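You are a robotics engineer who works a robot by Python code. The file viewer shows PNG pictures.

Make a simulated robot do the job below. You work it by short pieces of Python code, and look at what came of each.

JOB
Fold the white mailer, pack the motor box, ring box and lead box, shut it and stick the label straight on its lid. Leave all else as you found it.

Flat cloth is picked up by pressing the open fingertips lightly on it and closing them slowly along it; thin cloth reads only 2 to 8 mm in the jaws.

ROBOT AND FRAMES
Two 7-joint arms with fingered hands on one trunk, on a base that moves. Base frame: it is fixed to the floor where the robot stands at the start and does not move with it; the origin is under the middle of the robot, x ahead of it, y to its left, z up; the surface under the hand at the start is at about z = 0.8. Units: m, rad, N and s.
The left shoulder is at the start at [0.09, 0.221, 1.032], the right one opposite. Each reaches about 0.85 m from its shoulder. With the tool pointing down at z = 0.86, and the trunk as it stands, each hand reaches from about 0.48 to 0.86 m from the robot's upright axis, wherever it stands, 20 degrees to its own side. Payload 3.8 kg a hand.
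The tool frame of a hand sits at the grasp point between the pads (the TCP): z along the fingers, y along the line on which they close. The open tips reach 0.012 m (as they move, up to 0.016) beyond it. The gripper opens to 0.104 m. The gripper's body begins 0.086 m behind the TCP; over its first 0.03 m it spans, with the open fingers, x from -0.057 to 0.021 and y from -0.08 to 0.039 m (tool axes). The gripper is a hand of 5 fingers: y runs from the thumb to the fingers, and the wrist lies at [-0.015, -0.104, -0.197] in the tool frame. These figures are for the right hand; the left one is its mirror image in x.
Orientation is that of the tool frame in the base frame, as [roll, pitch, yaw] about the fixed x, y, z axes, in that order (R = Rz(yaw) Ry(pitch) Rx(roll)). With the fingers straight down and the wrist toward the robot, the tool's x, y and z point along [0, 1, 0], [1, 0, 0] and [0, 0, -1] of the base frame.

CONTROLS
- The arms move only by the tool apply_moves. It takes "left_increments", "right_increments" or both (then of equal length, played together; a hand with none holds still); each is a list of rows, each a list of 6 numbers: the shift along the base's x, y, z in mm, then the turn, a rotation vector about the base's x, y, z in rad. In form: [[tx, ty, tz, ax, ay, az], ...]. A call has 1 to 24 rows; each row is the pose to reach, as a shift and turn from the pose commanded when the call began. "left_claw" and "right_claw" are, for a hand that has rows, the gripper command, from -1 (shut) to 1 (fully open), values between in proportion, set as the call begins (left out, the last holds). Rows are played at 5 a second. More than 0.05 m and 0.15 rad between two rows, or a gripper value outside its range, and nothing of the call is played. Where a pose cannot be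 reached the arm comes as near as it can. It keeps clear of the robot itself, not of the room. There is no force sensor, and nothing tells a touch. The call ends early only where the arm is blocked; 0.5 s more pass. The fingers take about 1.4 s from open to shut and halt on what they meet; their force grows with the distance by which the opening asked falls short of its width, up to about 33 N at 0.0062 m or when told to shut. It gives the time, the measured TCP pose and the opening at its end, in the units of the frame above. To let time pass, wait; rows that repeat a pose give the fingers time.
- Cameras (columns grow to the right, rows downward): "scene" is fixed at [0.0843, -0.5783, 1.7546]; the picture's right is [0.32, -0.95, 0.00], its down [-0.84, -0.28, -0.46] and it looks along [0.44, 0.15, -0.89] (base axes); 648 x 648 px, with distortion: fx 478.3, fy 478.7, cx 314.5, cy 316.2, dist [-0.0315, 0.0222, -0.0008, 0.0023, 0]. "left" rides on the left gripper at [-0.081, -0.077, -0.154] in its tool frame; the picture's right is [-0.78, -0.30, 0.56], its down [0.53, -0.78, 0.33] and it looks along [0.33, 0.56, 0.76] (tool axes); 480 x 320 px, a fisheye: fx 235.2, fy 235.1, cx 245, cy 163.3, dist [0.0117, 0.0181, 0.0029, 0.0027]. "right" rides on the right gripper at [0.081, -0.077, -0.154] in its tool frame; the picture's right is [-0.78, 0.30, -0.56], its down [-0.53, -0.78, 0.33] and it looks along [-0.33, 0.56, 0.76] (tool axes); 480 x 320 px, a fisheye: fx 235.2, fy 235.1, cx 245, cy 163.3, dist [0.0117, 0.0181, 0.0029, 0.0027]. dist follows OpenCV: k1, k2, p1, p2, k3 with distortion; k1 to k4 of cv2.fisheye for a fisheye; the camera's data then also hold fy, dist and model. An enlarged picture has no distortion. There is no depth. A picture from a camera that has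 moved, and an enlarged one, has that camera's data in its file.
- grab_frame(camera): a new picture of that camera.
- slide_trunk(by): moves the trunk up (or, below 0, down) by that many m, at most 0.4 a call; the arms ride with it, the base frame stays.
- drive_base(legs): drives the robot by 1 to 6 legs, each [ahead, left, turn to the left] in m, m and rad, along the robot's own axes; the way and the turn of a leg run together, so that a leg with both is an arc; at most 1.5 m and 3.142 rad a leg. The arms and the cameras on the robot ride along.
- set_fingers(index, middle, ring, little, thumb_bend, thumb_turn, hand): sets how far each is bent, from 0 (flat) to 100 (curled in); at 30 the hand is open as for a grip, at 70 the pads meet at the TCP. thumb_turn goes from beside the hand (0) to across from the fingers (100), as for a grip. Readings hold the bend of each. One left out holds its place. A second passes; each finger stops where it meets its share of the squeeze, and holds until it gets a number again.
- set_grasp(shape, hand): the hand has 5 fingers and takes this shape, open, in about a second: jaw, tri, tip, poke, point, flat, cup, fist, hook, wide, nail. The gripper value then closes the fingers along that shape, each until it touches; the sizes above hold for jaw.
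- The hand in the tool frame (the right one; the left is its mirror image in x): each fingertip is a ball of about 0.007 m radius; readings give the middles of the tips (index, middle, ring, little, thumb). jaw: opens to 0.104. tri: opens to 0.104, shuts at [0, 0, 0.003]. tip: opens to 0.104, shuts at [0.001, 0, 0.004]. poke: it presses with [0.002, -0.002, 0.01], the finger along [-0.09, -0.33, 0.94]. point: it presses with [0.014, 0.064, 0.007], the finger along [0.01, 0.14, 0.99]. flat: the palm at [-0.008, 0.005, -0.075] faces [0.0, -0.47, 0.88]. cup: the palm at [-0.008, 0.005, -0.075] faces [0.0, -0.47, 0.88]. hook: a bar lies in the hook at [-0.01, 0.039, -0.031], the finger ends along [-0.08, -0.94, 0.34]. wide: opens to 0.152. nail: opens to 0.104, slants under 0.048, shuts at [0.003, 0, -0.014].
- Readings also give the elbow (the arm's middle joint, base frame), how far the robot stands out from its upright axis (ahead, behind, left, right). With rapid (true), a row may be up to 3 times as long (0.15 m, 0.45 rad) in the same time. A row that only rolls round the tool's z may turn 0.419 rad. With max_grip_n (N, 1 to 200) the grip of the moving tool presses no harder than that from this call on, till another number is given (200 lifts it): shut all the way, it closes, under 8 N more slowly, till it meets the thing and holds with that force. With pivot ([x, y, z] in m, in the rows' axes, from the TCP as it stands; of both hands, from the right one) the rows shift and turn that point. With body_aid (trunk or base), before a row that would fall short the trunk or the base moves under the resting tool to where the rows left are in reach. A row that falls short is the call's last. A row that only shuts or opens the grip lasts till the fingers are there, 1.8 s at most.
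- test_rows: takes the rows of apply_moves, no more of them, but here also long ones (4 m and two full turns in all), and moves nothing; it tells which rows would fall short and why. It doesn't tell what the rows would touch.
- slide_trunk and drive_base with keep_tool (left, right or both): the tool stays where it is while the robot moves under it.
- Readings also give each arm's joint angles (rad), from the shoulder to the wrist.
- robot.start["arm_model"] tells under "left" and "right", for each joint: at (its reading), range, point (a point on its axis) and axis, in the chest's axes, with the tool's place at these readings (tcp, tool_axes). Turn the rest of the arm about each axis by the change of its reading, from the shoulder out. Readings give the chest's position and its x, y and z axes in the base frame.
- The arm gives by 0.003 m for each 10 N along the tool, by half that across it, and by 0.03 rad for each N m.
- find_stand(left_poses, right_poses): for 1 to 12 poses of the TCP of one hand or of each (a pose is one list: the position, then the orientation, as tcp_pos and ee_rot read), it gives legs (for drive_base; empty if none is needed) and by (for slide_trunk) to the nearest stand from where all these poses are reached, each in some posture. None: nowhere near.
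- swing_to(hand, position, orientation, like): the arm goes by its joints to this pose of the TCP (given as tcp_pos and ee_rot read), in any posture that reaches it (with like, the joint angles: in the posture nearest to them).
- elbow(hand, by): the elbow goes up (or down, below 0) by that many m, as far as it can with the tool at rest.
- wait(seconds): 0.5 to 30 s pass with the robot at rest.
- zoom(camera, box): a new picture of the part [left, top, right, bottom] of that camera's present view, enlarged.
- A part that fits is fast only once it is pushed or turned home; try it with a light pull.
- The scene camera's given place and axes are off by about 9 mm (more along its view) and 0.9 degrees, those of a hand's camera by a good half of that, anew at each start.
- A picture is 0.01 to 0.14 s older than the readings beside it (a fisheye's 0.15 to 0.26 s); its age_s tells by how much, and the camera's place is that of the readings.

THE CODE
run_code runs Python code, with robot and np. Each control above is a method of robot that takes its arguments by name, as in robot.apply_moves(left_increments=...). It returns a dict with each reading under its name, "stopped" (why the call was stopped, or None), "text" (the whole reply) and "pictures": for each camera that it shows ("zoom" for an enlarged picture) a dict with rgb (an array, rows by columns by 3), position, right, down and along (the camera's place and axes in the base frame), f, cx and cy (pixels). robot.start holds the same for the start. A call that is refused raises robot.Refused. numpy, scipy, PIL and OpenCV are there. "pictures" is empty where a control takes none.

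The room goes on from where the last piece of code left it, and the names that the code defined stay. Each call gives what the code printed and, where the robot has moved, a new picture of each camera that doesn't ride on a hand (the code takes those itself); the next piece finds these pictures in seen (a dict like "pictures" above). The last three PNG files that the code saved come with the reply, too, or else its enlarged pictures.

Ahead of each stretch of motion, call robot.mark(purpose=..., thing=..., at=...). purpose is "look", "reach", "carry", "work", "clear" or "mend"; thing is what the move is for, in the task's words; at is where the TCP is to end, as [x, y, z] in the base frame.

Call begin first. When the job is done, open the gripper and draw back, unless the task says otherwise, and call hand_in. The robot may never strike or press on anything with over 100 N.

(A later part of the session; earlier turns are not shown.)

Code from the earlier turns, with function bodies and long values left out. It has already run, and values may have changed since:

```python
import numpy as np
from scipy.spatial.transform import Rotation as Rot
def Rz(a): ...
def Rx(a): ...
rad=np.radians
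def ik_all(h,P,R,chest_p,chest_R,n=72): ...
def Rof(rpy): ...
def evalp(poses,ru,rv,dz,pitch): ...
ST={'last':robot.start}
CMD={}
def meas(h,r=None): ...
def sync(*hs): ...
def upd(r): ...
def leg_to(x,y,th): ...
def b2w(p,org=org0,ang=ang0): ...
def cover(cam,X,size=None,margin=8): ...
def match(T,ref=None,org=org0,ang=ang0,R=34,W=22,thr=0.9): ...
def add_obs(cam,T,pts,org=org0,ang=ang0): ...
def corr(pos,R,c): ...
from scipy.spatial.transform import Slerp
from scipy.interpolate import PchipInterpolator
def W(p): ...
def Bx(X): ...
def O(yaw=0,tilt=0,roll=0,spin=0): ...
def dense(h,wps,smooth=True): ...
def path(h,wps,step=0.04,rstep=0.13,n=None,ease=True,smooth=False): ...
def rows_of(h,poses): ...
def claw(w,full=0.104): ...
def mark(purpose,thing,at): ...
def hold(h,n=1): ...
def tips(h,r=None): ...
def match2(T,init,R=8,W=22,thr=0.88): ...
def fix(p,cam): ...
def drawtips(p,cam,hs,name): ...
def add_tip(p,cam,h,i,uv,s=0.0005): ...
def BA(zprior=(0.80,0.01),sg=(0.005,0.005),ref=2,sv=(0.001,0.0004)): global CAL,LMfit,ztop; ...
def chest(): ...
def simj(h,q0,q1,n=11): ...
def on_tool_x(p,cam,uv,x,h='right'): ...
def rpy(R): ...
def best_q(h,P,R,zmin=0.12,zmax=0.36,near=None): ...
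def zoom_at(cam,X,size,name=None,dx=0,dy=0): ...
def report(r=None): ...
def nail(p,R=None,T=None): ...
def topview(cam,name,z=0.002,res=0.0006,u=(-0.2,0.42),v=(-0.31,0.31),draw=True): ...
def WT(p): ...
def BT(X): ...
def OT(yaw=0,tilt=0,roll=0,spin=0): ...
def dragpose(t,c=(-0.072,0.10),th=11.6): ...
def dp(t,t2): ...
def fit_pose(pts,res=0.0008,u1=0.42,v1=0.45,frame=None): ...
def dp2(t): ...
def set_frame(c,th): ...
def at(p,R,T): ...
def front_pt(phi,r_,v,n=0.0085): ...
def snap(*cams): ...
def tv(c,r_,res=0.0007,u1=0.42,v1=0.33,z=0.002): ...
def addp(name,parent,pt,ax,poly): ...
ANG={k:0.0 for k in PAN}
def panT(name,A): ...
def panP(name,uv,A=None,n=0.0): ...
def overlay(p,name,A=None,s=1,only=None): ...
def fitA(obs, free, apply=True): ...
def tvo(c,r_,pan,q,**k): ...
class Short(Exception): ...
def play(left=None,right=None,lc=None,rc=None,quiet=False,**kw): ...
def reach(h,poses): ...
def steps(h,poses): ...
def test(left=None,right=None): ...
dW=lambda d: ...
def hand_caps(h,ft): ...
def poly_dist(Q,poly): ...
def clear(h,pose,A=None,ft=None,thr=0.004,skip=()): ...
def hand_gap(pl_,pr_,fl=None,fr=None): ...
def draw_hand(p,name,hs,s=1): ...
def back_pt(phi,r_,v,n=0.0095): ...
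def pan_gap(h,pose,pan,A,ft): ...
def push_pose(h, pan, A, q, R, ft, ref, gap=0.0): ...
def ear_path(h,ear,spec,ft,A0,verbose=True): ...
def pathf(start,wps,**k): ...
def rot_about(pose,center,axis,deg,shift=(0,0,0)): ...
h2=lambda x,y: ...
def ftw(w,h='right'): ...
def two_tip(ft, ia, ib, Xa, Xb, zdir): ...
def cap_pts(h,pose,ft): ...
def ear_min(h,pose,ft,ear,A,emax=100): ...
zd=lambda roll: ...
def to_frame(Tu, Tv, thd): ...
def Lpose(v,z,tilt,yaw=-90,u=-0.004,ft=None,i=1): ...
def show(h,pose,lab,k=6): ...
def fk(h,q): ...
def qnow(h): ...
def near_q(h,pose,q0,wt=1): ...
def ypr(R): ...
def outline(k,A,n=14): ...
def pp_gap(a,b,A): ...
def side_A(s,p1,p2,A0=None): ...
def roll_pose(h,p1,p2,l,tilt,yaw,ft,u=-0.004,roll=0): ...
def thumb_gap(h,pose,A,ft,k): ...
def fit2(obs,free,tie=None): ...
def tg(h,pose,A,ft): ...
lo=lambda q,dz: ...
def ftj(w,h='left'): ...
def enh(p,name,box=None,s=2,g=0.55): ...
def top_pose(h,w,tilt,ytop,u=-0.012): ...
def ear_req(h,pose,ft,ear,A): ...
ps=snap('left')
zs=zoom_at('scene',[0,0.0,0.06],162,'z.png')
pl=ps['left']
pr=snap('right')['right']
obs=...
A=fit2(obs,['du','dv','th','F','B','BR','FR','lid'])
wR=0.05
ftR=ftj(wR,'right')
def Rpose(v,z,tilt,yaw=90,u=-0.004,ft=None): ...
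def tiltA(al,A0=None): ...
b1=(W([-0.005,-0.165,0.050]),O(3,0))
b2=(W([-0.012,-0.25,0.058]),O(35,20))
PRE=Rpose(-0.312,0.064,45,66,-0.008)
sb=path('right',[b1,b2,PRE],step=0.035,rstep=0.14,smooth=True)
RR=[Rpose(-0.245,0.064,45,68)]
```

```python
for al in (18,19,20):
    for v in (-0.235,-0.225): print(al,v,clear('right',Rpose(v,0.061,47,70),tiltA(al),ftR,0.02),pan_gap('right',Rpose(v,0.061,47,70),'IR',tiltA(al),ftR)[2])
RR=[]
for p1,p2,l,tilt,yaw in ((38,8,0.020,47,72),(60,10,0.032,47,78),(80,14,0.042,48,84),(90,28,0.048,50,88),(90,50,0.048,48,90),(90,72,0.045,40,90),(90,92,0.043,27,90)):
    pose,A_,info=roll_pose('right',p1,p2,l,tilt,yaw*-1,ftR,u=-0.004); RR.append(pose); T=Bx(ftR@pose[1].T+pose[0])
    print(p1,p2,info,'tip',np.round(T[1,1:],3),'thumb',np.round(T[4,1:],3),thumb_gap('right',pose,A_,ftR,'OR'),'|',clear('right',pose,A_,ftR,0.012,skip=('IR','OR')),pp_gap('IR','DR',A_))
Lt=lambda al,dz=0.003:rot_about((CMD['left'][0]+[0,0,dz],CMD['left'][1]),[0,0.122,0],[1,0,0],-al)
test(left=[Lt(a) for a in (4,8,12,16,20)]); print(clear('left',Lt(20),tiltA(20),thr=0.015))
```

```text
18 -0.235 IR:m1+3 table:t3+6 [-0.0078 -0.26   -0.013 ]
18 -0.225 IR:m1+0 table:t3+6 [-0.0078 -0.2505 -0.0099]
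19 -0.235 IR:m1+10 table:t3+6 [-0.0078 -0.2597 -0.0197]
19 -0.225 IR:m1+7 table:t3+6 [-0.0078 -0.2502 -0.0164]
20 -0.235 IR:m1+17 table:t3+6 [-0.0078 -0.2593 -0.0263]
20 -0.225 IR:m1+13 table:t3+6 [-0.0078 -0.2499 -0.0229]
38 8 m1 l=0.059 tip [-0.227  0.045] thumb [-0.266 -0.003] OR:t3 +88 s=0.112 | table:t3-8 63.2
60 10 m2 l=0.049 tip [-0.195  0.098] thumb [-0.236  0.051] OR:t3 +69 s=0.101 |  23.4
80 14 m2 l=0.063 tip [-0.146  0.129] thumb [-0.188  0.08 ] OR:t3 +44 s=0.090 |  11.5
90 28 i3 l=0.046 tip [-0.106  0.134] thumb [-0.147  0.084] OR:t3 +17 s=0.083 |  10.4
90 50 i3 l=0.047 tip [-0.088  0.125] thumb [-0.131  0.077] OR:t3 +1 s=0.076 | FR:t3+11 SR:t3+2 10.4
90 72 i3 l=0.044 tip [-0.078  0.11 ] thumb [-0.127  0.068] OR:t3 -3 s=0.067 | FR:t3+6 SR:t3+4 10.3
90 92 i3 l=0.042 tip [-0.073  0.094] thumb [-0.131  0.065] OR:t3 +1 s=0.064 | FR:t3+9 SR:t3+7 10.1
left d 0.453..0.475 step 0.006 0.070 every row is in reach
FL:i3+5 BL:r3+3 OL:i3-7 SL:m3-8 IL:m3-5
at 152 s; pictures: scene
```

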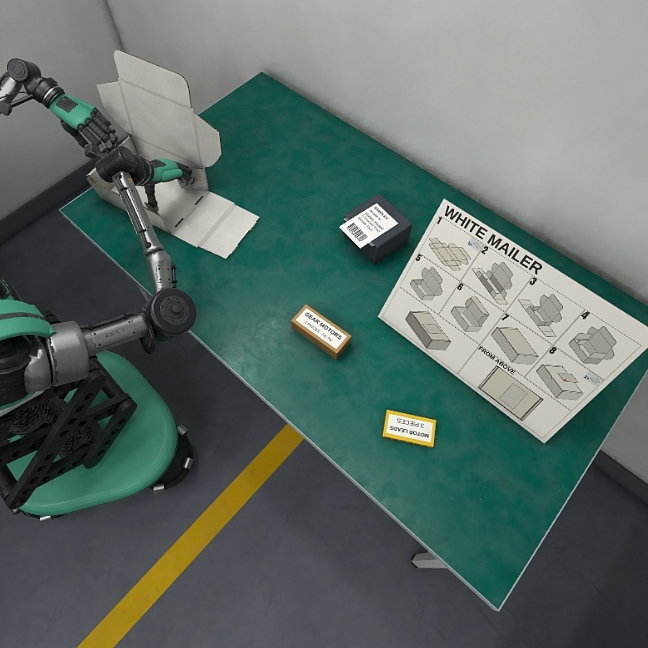

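```python
L0=(CMD['left'][0].copy(),CMD['left'][1].copy())
Lt=lambda al,dz=0.002:rot_about((L0[0]+[0,0,dz],L0[1]),[0,0.122,0],[1,0,0],-al)
PRE=Rpose(-0.305,0.064,46,68,-0.008)
sb=path('right',[b1,b2,PRE],step=0.035,rstep=0.145,smooth=True); n=len(sb)
als=[0]*(n-2)+[1.0,4,9,14,17.5,18.5]
sl_=[Lt(a,0.002*min(1,a)) for a in als]; sb2=sb+[sb[-1]]*4
for a,q in zip(als,sb2):
    c=clear('right',q,tiltA(a),ftR,0.012,skip=('FR','BR'))
    if c: print(a,c)
test(left=sl_,right=sb2)
mark('reach','white mailer: right side panel',PRE[0])
r=play(left=sl_,right=sb2,rc=claw(wR,0.152))
print(tips('right'),tips('left'))
ps=snap('left','right'); zs=zoom_at('scene',[0,-0.06,0.08],200,'z.png')
```

```text
4 table:t3+10
9 IR:i3+9 table:t3+10
14 table:t3+10
17.5 table:t3+10
18.5 table:t3+10
left d 0.449..0.473 step 0.007 0.087 every row is in reach
right d 0.416..0.565 step 0.029 0.135 every row is in reach
left tcp [-0.0028  0.1775  0.0689] err mm [0.4 2.  7.5] rot [-0.019 -0.011  0.006] w 0.0554 q [ 0.5   0.88  0.15  1.62  2.08 -1.5  -1.17] elb [-0.3   0.42  0.07]
right tcp [-0.0266 -0.3223  0.0436] err mm [1.  1.8 0.6] rot [ 0.003 -0.002 -0.007] w 0.0483 q [ 1.03  0.63 -0.38  1.06  2.15 -1.49 -1.43] elb [-0.4  -0.41  0.08]
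[[-0.0227 -0.2971  0.0636]
 [-0.0072 -0.3031  0.0651]
 [ 0.0065 -0.311   0.0675]
 [ 0.0181 -0.3244  0.0766]
 [-0.0347 -0.3415  0.0179]] [[-0.0086  0.1469  0.0858]
 [ 0.008   0.1495  0.0859]
 [ 0.0245  0.1491  0.0889]
 [ 0.0395  0.1532  0.1012]
 [-0.0021  0.2049  0.0453]]
at 156 s; pictures: scene, l.png, r.png, z.png
```

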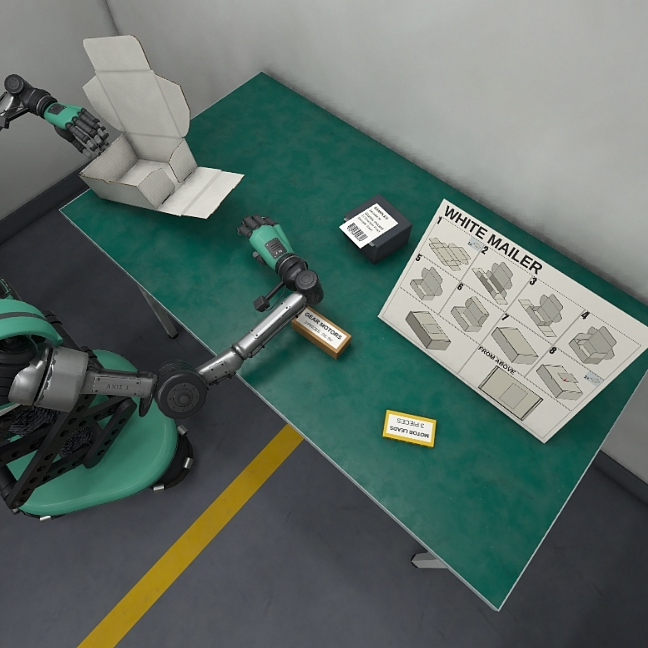

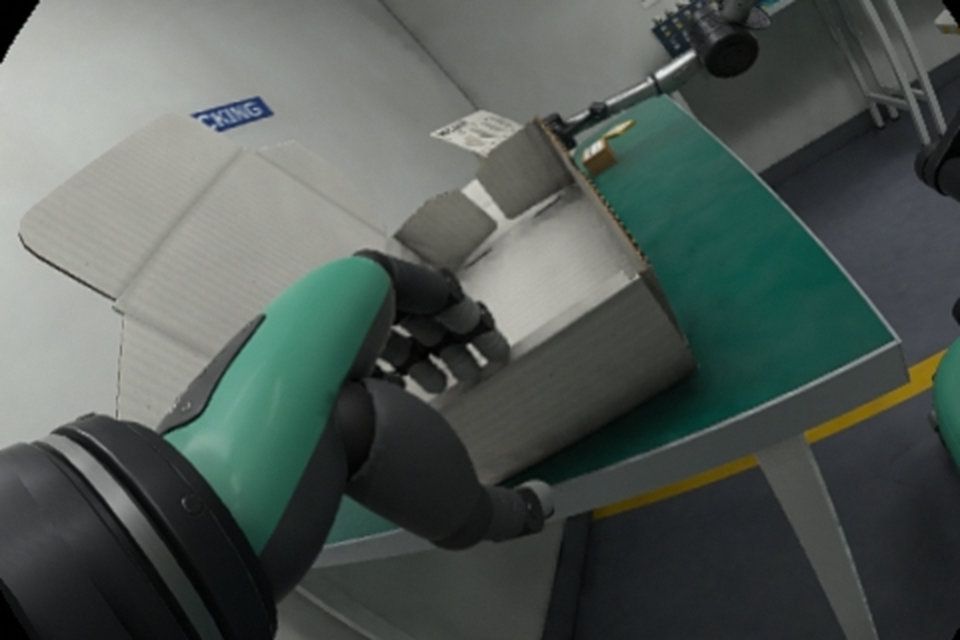

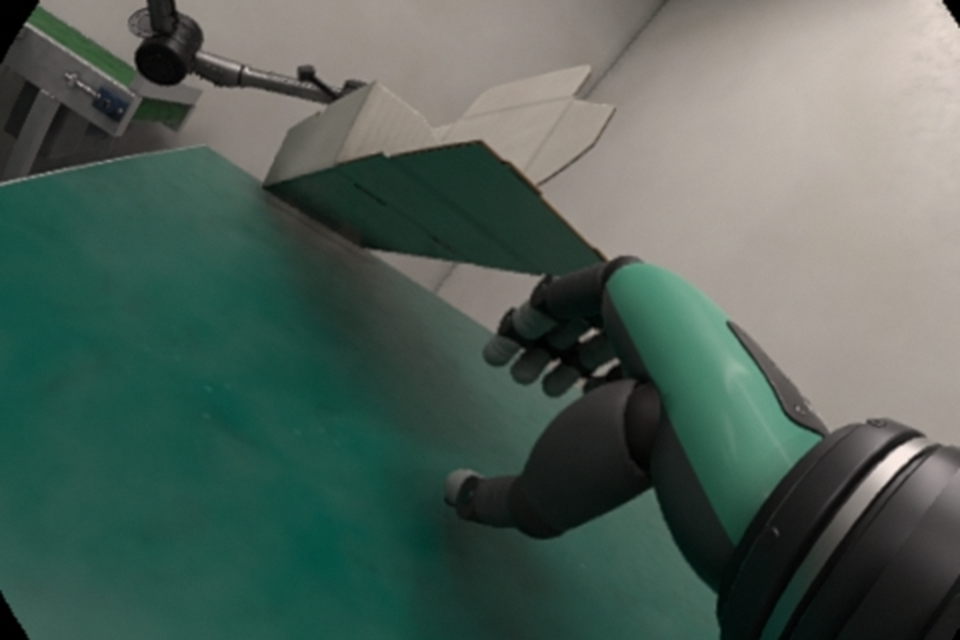

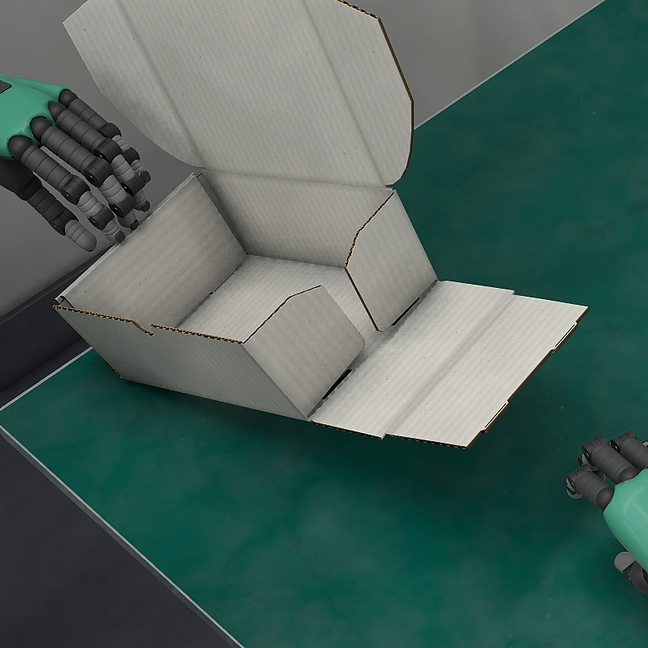

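```python
pl,pr=ps['left'],ps['right']
obs=[(zs,(54,307),'F',(-0.1578,0.119)),(zs,(122,377),'base',(-0.081,0.12)),(zs,(243,343),'F',(-0.1578,-0.119)),(zs,(395,190),'B',(0.1578,-0.119)),(zs,(383,438),'OR',(-0.081,-0.201)),(zs,(513,291),'OR',(0.081,-0.201)),(zs,(466,447),'IR',(-0.074,-0.284)),(zs,(588,307),'IR',(0.074,-0.284)),(zs,(322,286),'FR',(-0.1397,-0.194)),(zs,(345,266),'BR',(0.1397,-0.194)),(zs,(379,18),'DR',(0.2825,-0.1797)) if False else (zs,(437,280),'base',(0.081,-0.12)),
(pr,h2(481,141),'IR',(-0.074,-0.284)),(pr,h2(384,154),'OR',(-0.081,-0.201)),(pr,h2(376,82),'F',(-0.1578,-0.119)),(pr,h2(264,187),'base',(-0.081,0.12)),(pr,h2(615,106),'DR',(0.2825,-0.1797)),(pr,h2(597,143),'DR',(0.2265,-0.1797))]
ANG.update(rx=-18,dz=38,dv=6)
A=fit2(obs,['du','dv','th','rx','dz','F','B','BR','FR','lid','OR','DR']); 
for k in ('rx','dz','dv'): ANG.pop(k)
print(panP('base',(0,0.122),A),panP('IR',(0,-0.284),A)); print(tiltA(-A['rx'])['dv'],tiltA(-A['rx'])['dz'])
overlay(zs,'z.png',A=A)
```

```text
{'du': 2.1, 'dv': 9.4, 'th': -0.5, 'rx': -19.3, 'dz': 38.0, 'F': 84.1, 'B': 84.2, 'BR': 84.0, 'FR': 86.9, 'lid': 0.6, 'OR': 0.6, 'DR': -1.0} res mm [1.4 0.9 1.3 0.9 2.  0.3 0.6 1.  0.1 0.6 2.6 1.1 1.3 1.1 2.5 0.4 2.8]
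[ 0.0031  0.1249 -0.0014] [-0.0003 -0.2576  0.1347]
6.868104644361176 40.356494791027586
at 156 s; pictures: z.png
```

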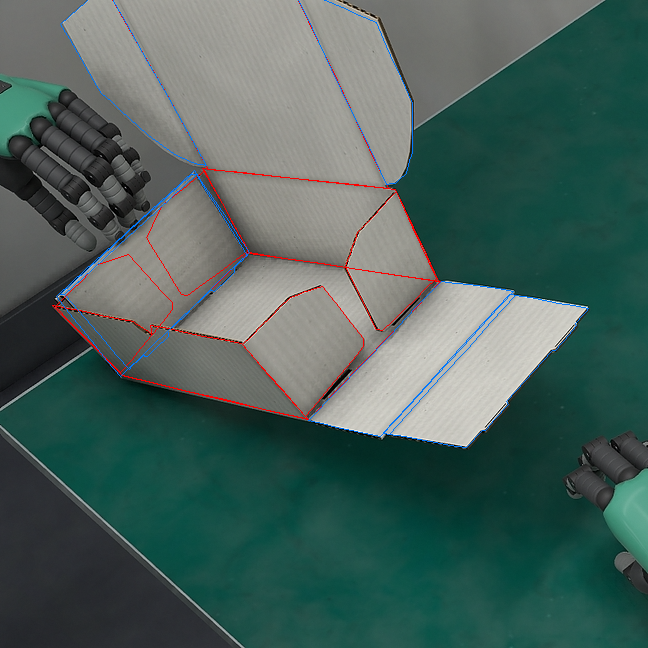

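```python
for k in ('F','B','BR','FR','lid','DR'): ANG[k]=float(A[k])
set_frame((0.001,0.001),rad(-0.3))
ftR=np.array(ST['last']['right_fingertips'])
def side_A(s,p1,p2,A0=None): 
    return dict(A0 or ANG,**{'O'+s:p1,'S'+s:min(p2/2,90),'I'+s:p2-min(p2/2,90)})
def roll_pose(h,p1,p2,l,tilt,yaw,ft,u=-0.004,A0=None):
    s='L' if h=='left' else 'R'; sg=1 if h=='left' else -1; A=side_A(s,p1,p2,A0)
    R,t=panT('I'+s,A); X=R@np.array([u,sg*(0.207+l),0.001-0.0085])+t; n=-R[:,2]
    pose=at(X,O(sg*yaw,tilt),ft[1])
    for _ in range(5):
        Xc,rr,nm=cap_pts(h,pose,ft); sel=np.array([k[0] in 'imrl' for k in nm]); Q=(Xc[sel]-t)@R
        d=0.001-Q[:,2]-rr[sel]-0.0013; d[(np.abs(Q[:,1])>0.284)|(np.abs(Q[:,1])<0.20)]=1
        i=np.argmin(d); pose=(pose[0]-dW(n)*d[i],pose[1])
    return pose,A,f"{np.array(nm)[sel][i]} l={abs(Q[i][1])-0.207:.3f}"
ST_=[(15,14,4,0.024,47,71),(10,36,8,0.025,47,74),(5,58,10,0.033,47,79),(1,76,14,0.042,48,84),(0,88,24,0.047,51,88),(0,90,48,0.047,50,90),(0,90,70,0.045,40,90)]
RR=[]
for al,p1,p2,l,tilt,yaw in ST_:
    pose,A_,info=roll_pose('right',p1,p2,l,tilt,-yaw,ftR,A0=tiltA(al)); RR.append(pose); T=Bx(ftR@pose[1].T+pose[0])
    print(al,p1,p2,info,'tip',np.round(T[1,1:],3),'thumb',np.round(T[4,1:],3),thumb_gap('right',pose,A_,ftR,'OR'),'|',clear('right',pose,A_,ftR,0.012,skip=('IR','OR')),pp_gap('IR','DR',A_))
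```

```text
frame in T [0.005  0.1453 0.0007] 14.93392756113981
15 14 4 m1 l=0.057 tip [-0.231  0.083] thumb [-0.27   0.035] OR:t3 +101 s=0.124 |  97.0
10 36 8 m1 l=0.067 tip [-0.214  0.109] thumb [-0.255  0.061] OR:t3 +82 s=0.108 |  66.3
5 58 10 m2 l=0.051 tip [-0.188  0.124] thumb [-0.231  0.077] OR:t3 +67 s=0.099 |  25.6
1 76 14 m2 l=0.063 tip [-0.154  0.131] thumb [-0.197  0.083] OR:t3 +48 s=0.093 |  13.1
0 88 24 i3 l=0.046 tip [-0.114  0.134] thumb [-0.156  0.083] OR:t3 +22 s=0.083 |  11.8
0 90 48 i3 l=0.046 tip [-0.09   0.125] thumb [-0.133  0.075] OR:t3 +2 s=0.074 | FR:t3+2 SR:t3+4 11.7
0 90 70 i3 l=0.044 tip [-0.078  0.111] thumb [-0.129  0.069] OR:t3 -1 s=0.068 | FR:t3-3 SR:t3+5 11.6
at 156 s; pictures: none, as the robot has not moved
```

```python
ST_[4:]=[(0,88,24,0.044,52,88),(0,90,48,0.043,52,90),(0,90,70,0.042,41,90)]
RR=[roll_pose('right',p1,p2,l,tilt,-yaw,ftR,A0=tiltA(al))[0] for al,p1,p2,l,tilt,yaw in ST_]
ent=Rpose(-0.250,0.067,47,70,-0.005,ft=ftR)
keys=[ent]+RR; kal=[18.5,18.5]+[s[0] for s in ST_]; krow=[0,3,5,7,9,11,13,15,17]
Pk=np.array([CMD['right'][0]]+[k[0] for k in keys]); Rk=Rot.from_matrix([CMD['right'][1]]+[k[1] for k in keys]); tt=np.arange(1,18)
sr_=list(zip(PchipInterpolator(krow,Pk)(tt),Slerp(krow,Rk)(tt).as_matrix())); al_=PchipInterpolator(krow,kal)(tt)
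sl_=[Lt(a,0.002*a/18.5) for a in al_]
test(left=sl_,right=sr_); print(np.round(al_,1))
mark('work','white mailer: right side up and over',sr_[-1][0])
r=play(left=sl_,right=sr_)
print(tips('right'),tips('left'))
ps=snap('left','right'); zs=zoom_at('scene',[0,-0.02,0.06],162,'z.png')
```

```text
left d 0.449..0.473 step 0.004 0.046 every row is in reach
right d 0.539..0.565 step 0.022 0.096 every row is in reach
[18.5 18.5 18.5 17.3 15.  12.6 10.   7.4  5.   2.6  1.   0.3  0.   0.   0.   0.   0. ]
left tcp [-0.0042  0.1531  0.0726] err mm [ 0.9  0.9 -0.6] rot [0.005 0.002 0.003] w 0.0561 q [ 0.74  0.98 -0.1   1.73  1.85 -1.51 -0.93] elb [-0.27  0.42  0.1 ]
right tcp [-0.0138 -0.1085  0.0905] err mm [ 0.8 -0.4  0. ] rot [ 0.004 -0.001 -0.   ] w 0.0506 q [ 1.25  0.3  -0.63  1.13  2.04 -1.48 -1.26] elb [-0.32 -0.35  0.1 ]
[[-0.0198 -0.0821  0.1083]
 [-0.0032 -0.0817  0.1097]
 [ 0.0125 -0.0835  0.1123]
 [ 0.0282 -0.0907  0.1221]
 [-0.014  -0.1316  0.0667]] [[-0.0097  0.1185  0.0782]
 [ 0.0066  0.118   0.0784]
 [ 0.0234  0.1197  0.0814]
 [ 0.0387  0.1195  0.0941]
 [-0.0039  0.1869  0.0597]]
at 161 s; pictures: scene, l.png, r.png, z.png
```

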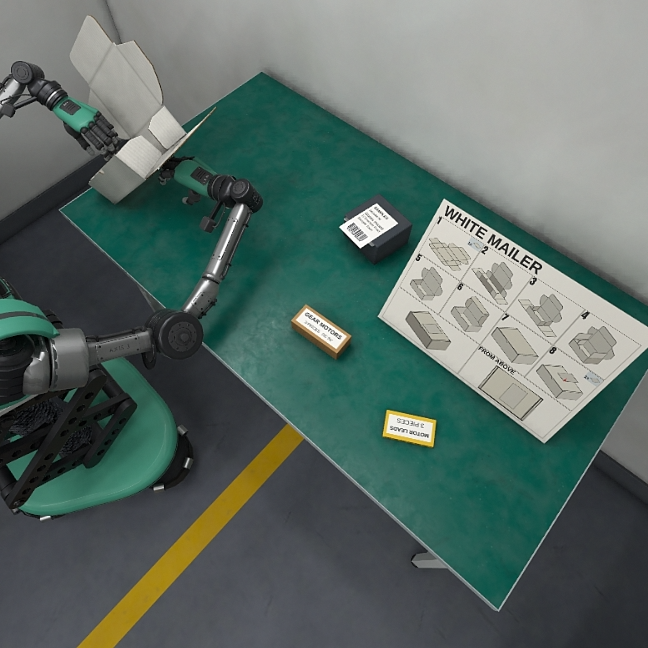

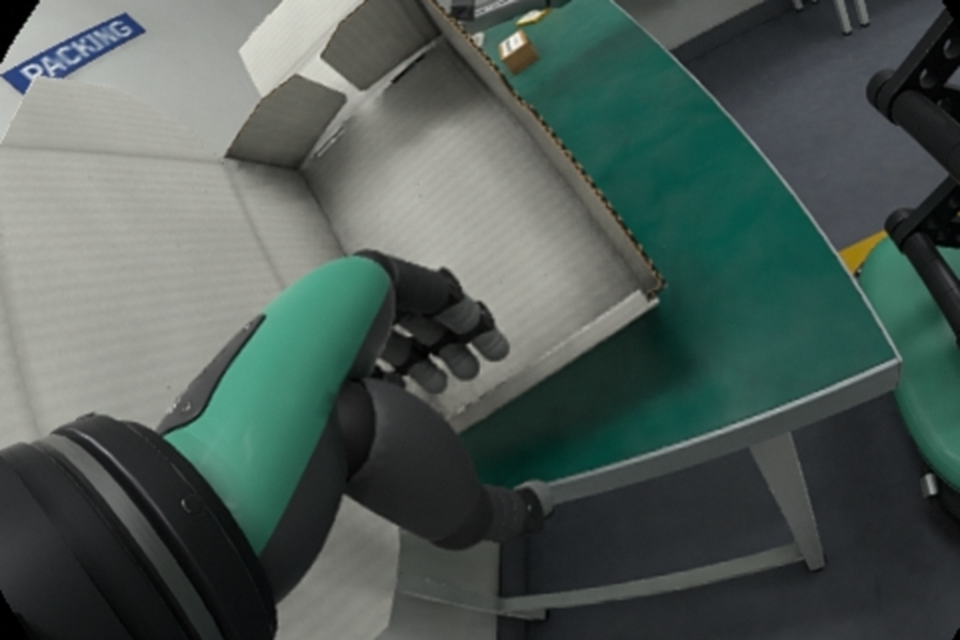

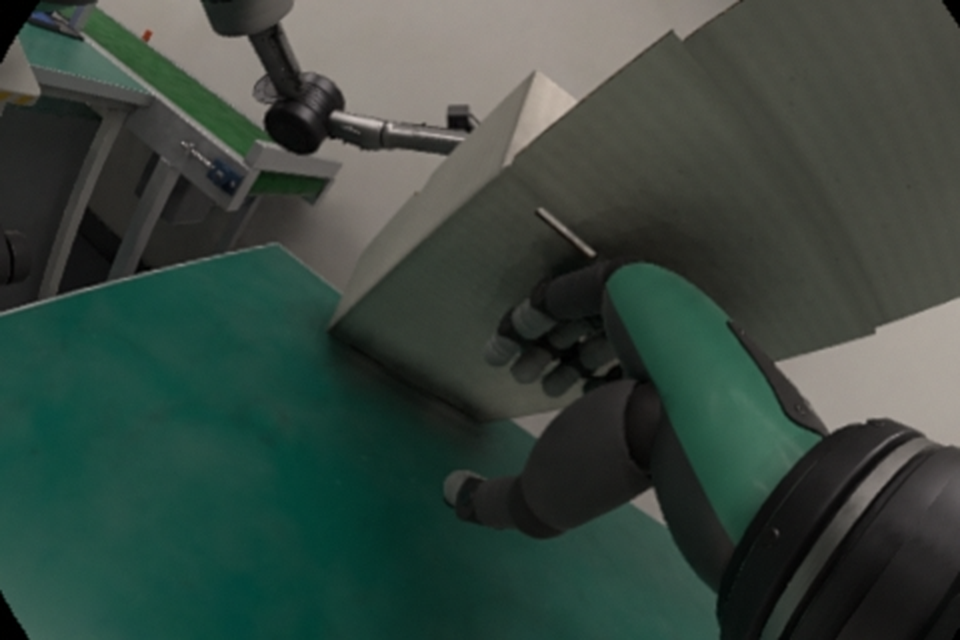

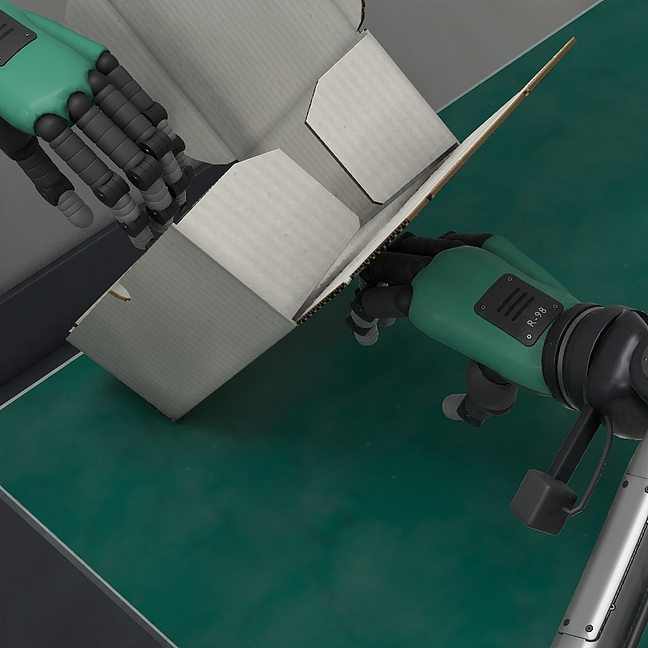

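```python
pl,pr=ps['left'],ps['right']
obs=[(zs,(66,341),'F',(-0.1578,0.119)),(zs,(173,421),'base',(-0.081,0.12)),(zs,(174,225),'F',(-0.1578,-0.119)),(zs,(368,31),'B',(0.1578,-0.119)),(zs,(279,148),'FR',(-0.1397,-0.194)),(zs,(305,122),'BR',(0.1397,-0.194)),(zs,(296,322),'base',(-0.081,-0.12)),(zs,(574,38),'IR',(0.074,-0.284)),
(pr,h2(330,329),'base',(-0.081,0.12)),(pr,h2(536,71),'F',(-0.1578,-0.119)),(pr,h2(672,31),'OR',(-0.081,-0.201)),(pr,h2(875,333),'OR',(0.081,-0.201)),(pr,h2(566,232),'base',(-0.042,-0.115)),(pr,h2(482,421),'base',(0.081,0.12)),
(pl,h2(664,287),'F',(-0.1578,0.119)),(pl,h2(226,157),'B',(0.1578,-0.119)),(pl,h2(34,78),'DR',(0.2825,-0.1797)),(pl,h2(239,51),'IR',(0.074,-0.284))]
ANG.update(rx=-45,dz=85,dv=10,OR=5,SR=1,IR=1)
A=fit2(obs,['du','dv','th','rx','ry','dz','F','B','BR','FR','lid','OR','IR'],tie=[('SR','IR')])
for k in ('rx','dz','dv'): ANG.pop(k)
for k,q in (('base',(-0.08,0.122)),('base',(0.08,0.122)),('OL',(-0.08,0.2)),('OL',(0.08,0.2)),('base',(0,-0.12)),('IR',(0,-0.284)),('DL',(0.2265,0.1797)),('DL',(0.2825,0.1797)),('tuck',(0.386,0.1))): print(k,q,panP(k,q,A),BT(W(panP(k,q,A))))
overlay(zs,'z.png',A=A); overlay(pl,'l.png',A=A,s=2)
print(clear('left',meas('left'),A,thr=0.025)); print(clear('right',meas('right'),A,thr=0.015))
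```

```text
{'du': 3.6, 'dv': -12.0, 'th': 2.1, 'rx': -44.8, 'ry': -0.1, 'dz': 85.4, 'F': 84.8, 'B': 84.9, 'BR': 82.5, 'FR': 85.3, 'lid': -2.9, 'OR': 1.6, 'IR': 0.7} res mm [2.4 2.2 0.9 0.8 1.2 1.3 2.7 0.6 3.5 1.3 0.7 1.2 1.5 3.6 1.7 4.3 0.7 1.3]
base (-0.08, 0.122) [-0.0794  0.0723  0.    ] [-0.0903  0.1947  0.0007]
base (0.08, 0.122) [0.0805 0.0782 0.0003] [0.0627 0.2416 0.001 ]
OL (-0.08, 0.2) [-0.0815  0.1267  0.0573] [-0.1064  0.2468  0.058 ]
OL (0.08, 0.2) [0.0784 0.1326 0.0575] [0.0466 0.2937 0.0582]
base (0, -0.12) [ 0.0066 -0.0964  0.1707] [0.0363 0.0539 0.1714]
IR (0, -0.284) [ 0.0105 -0.2079  0.2908] [ 0.0688 -0.0528  0.2915]
DL (0.2265, 0.1797) [0.0782 0.222  0.0652] [0.0234 0.3801 0.0659]
DL (0.2825, 0.1797) [0.0846 0.2614 0.1045] [0.0194 0.4197 0.1052]
tuck (0.386, 0.1) [0.1113 0.2777 0.2312] [0.041  0.4424 0.2319]
FL:i3+20 BL:r3+19 OL:i3+14 SL:i3+8 IL:i3+8
base:m1-6 FR:m1+15 OR:m1+6
at 161 s; pictures: z.png, l.png
```

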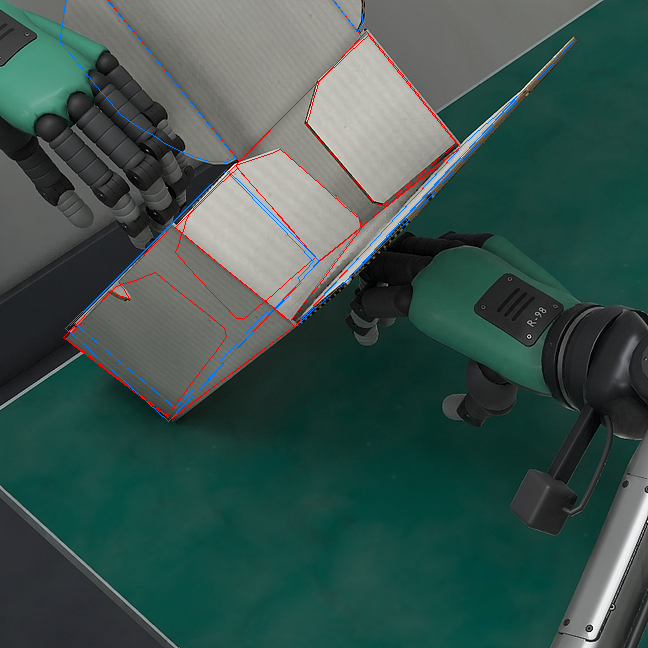

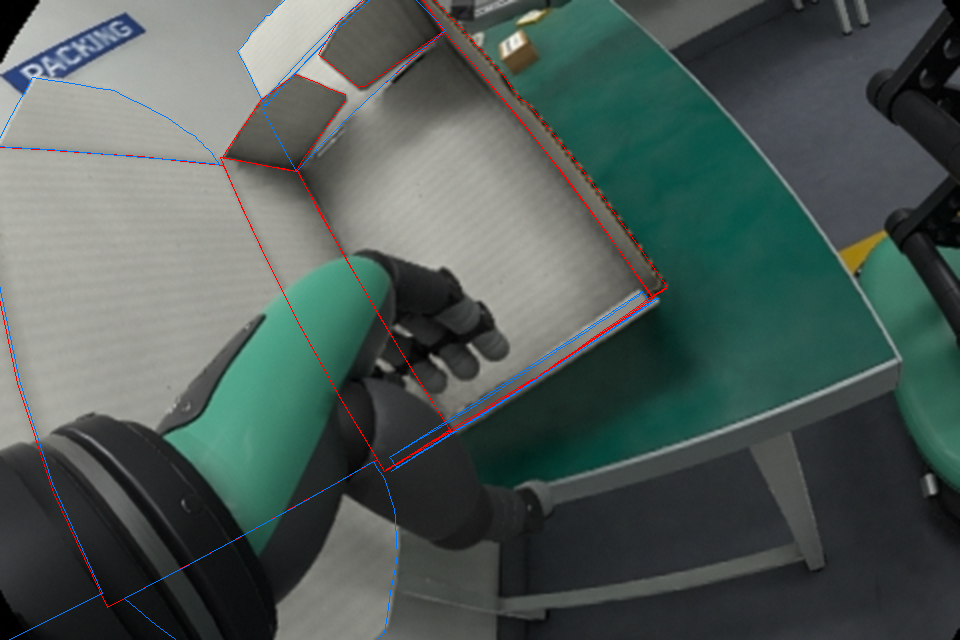

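```python
for k in ('F','B','BR','FR','lid'): ANG[k]=float(A[k])
ANG.update(OR=0,SR=0,IR=0)
piv=panP('base',(0,0.122),A); th=rad(A['th']); o=piv[:2]-Rz(th)[:2,:2]@np.array([0,0.122]); set_frame(o,th)
AL=-A['rx']; At=tiltA(AL); print(panP('base',(0,-0.12),At),clear('right',meas('right'),At,thr=0.01))
Lp0=(W([-0.012,0.1175,0.041]),O(-90,-5))
Lt=lambda al,dz=0.0,s=0.0:rot_about((Lp0[0]+[0,0,dz+s],Lp0[1]),[0,0.122,0],[1,0,0],-al)
g1=Lt(AL-6,s=0.062); g1=(g1[0]+dW([0,0.004,-0.006]),g1[1]); g2=Lt(AL,s=0.035); g3=Lt(AL)
sg_=path('left',[g1,g2,g3],step=0.02,rstep=0.13,smooth=True); test(left=sg_); print(Bx(CMD['left'][0]))
for i,q in enumerate(sg_):
    w=max(0.03,0.056-0.01*i); print(np.round(Bx(q[0]),3),clear('left',q,At,ftj(w),0.008,skip=('FL','BL')))
print('shut',clear('left',g3,At,ftj(0.008),0.008,skip=('FL','BL')))
```

```text
frame in T [0.022  0.1015 0.0007] 17.04699136773052
[ 0.     -0.049   0.1713] base:m1-5 OR:m1+7
left d 0.441..0.448 step 0.019 0.108 every row is in reach
[-0.0027  0.1992  0.0732]
[-0.007  0.197  0.076] 
[-0.01   0.194  0.077] 
[-0.012  0.188  0.077] 
[-0.012  0.179  0.067] 
[-0.012  0.168  0.052] IL:i3+8
[-0.012  0.158  0.042] IL:i3+8
[-0.012  0.148  0.032] OL:t1+8 table:t3+8
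shut OL:t3-0 SL:t2+3 IL:i3-2
at 161 s; pictures: scene
```

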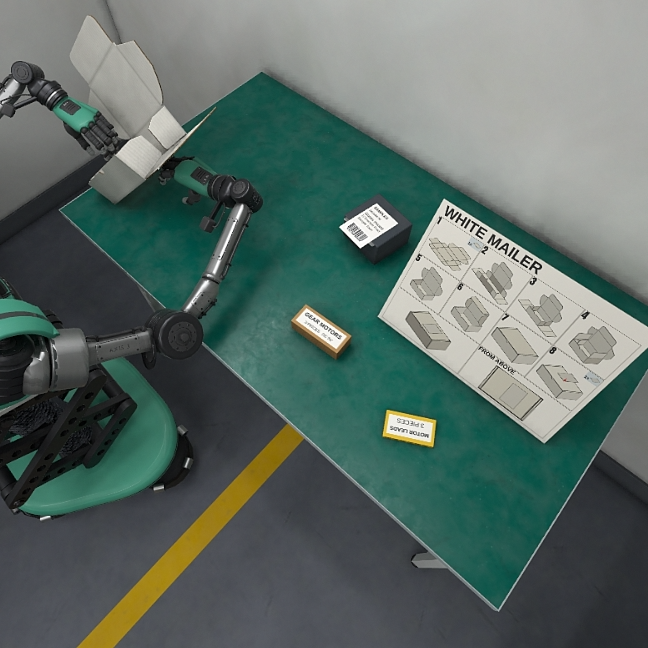

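```python
mark('mend','white mailer: pinch the left wall of the tipped box',g3[0])
r=play(left=sg_,lc=claw(0.03))
r=play(left=[g3]*2,lc=-1)
print(tips('left'),r['left_bend'])
ps=snap('left','right'); zs=zoom_at('scene',[0,0.02,0.08],162,'z.png')
```

```text
left tcp [-0.0093  0.1497  0.0344] err mm [2.7 2.  2.1] rot [0.007 0.004 0.001] w 0.0285 q [ 0.47  0.76  0.05  1.71  2.   -1.32 -1.15] elb [-0.3   0.45  0.04]
right tcp [-0.0211 -0.0609  0.0906] err mm [ 0.8 -0.2  0.1] rot [ 0.004 -0.001  0.001] w 0.0506 q [ 1.25  0.3  -0.63  1.13  2.04 -1.48 -1.26] elb [-0.33 -0.29  0.1 ]
left tcp [-0.0094  0.1495  0.0347] err mm [2.6 1.8 2.4] rot [ 0.006 -0.    -0.004] w 0.005 q [ 0.47  0.75  0.05  1.71  2.   -1.32 -1.16] elb [-0.3   0.45  0.04]
right tcp [-0.0213 -0.0611  0.0905] err mm [ 0.7 -0.4  0. ] rot [ 0.004 -0.001 -0.   ] w 0.0506 q [ 1.25  0.3  -0.63  1.13  2.04 -1.48 -1.26] elb [-0.33 -0.29  0.1 ]
[[-0.0156  0.1405  0.0376]
 [ 0.0029  0.14    0.0382]
 [ 0.0186  0.1435  0.0403]
 [ 0.0322  0.153   0.0487]
 [-0.0092  0.1547  0.0278]] [70.0, 69.0, 70.0, 71.0, 67.0, 100.0]
at 165 s; pictures: scene, l.png, r.png, z.png
```

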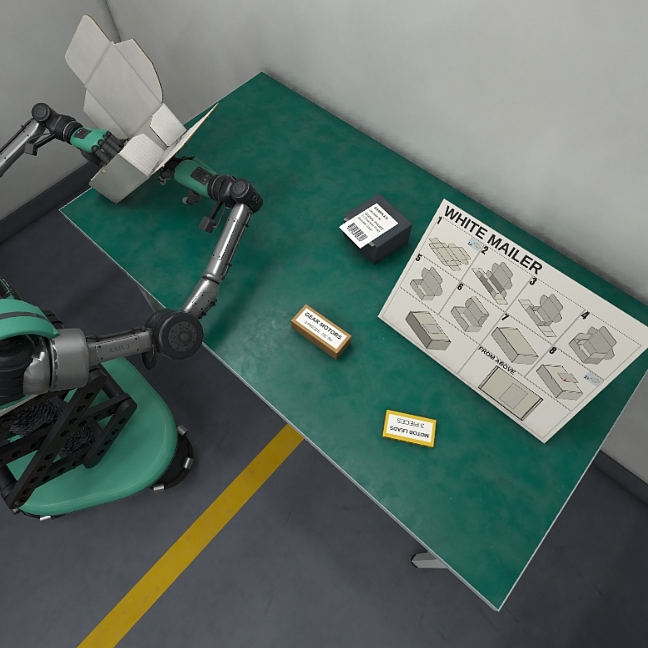

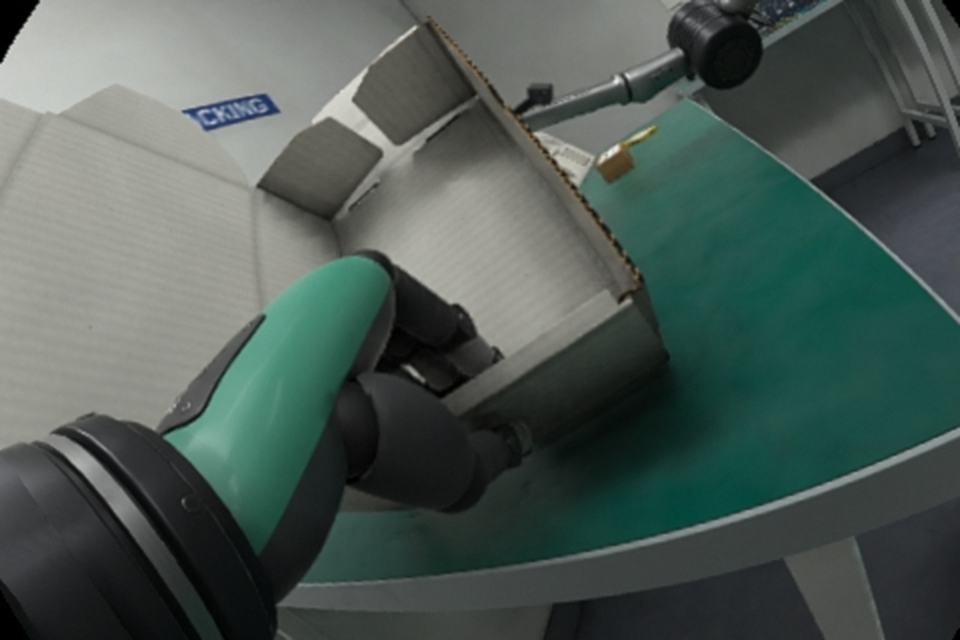

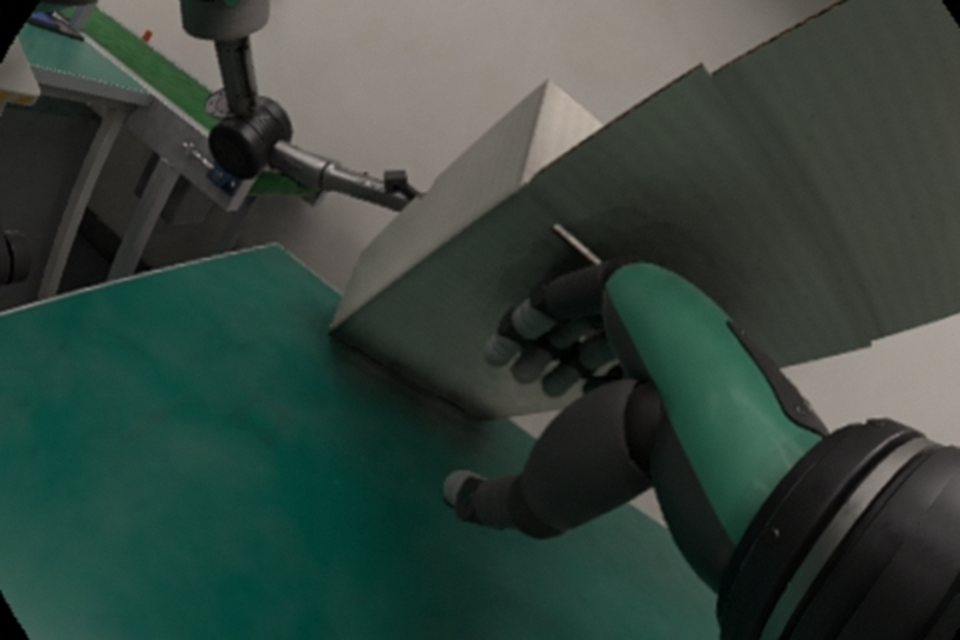

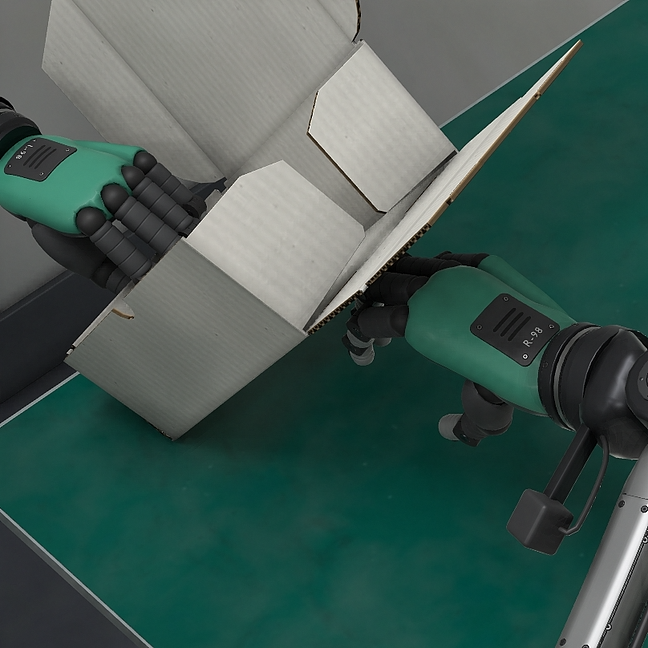

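```python
import inspect
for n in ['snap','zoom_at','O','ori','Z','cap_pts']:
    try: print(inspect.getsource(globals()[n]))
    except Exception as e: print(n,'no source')
ps=snap('left','right')
zs=zoom_at('scene',[0,0,0.05],260,'zs.png') if False else None
print(type(ps))
```

```text
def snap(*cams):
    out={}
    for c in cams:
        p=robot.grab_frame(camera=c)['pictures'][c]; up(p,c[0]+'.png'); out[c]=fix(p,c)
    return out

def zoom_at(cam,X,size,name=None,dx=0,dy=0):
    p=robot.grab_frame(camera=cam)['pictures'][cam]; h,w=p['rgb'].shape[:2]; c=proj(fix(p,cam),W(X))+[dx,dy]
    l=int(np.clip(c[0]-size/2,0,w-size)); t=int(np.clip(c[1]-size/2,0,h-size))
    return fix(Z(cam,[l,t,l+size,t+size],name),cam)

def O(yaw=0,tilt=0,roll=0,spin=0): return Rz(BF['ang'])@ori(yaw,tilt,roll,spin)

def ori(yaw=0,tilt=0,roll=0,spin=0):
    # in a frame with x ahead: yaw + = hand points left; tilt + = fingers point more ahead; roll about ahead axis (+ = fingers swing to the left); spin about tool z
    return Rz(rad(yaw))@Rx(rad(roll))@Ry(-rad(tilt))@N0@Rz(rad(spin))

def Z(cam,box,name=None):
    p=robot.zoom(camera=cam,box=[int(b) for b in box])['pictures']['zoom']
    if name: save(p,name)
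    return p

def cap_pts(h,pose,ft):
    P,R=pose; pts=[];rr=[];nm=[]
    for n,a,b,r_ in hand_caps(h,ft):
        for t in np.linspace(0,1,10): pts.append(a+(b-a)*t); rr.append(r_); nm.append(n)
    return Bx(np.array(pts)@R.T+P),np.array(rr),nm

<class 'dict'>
at 165 s; pictures: l.png, r.png
```

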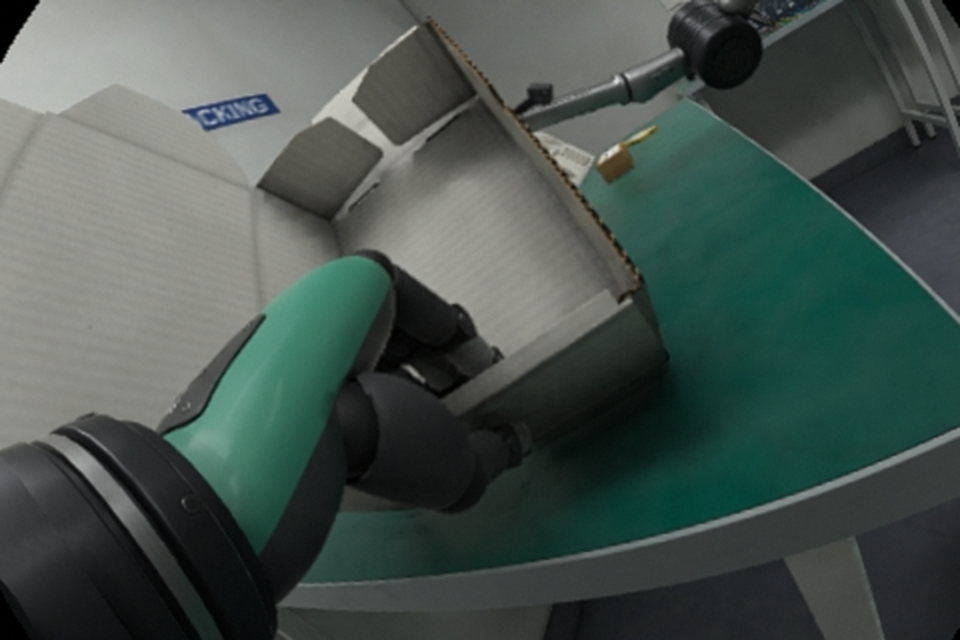

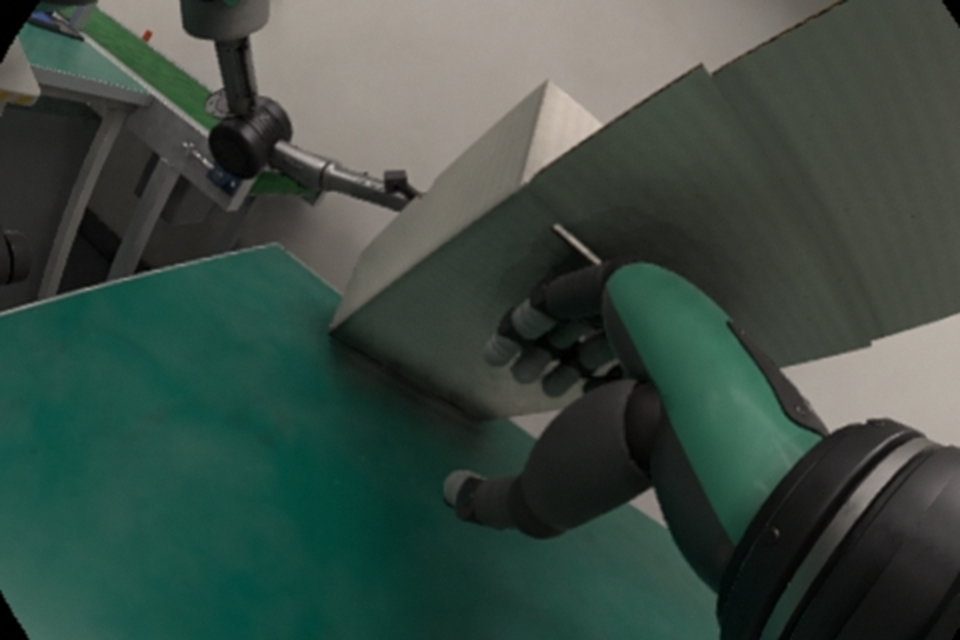

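```python
zs=zoom_at('scene',[0,0,0.08],300,None)
A=tiltA(AL)
overlay(ps['left'],'l.png',A=A,s=2); overlay(ps['right'],'r.png',A=A,s=2); overlay(zs,'zs.png',A=A,s=1.5 if False else 1)
print(zs['rgb'].shape)
print(Bx(meas('left')[0]),Bx(CMD['left'][0]),Bx(meas('right')[0]),Bx(CMD['right'][0]))
print(tips('left').round(4))
```

```text
(648, 648, 3)
[-0.0094  0.1495  0.0347] [-0.012   0.1477  0.0323] [-0.0213 -0.0611  0.0905] [-0.0219 -0.0607  0.0904]
[[-0.0156  0.1405  0.0376]
 [ 0.0029  0.14    0.0382]
 [ 0.0186  0.1435  0.0403]
 [ 0.0322  0.153   0.0487]
 [-0.0092  0.1547  0.0278]]
at 165 s; pictures: l.png, r.png, zs.png
```

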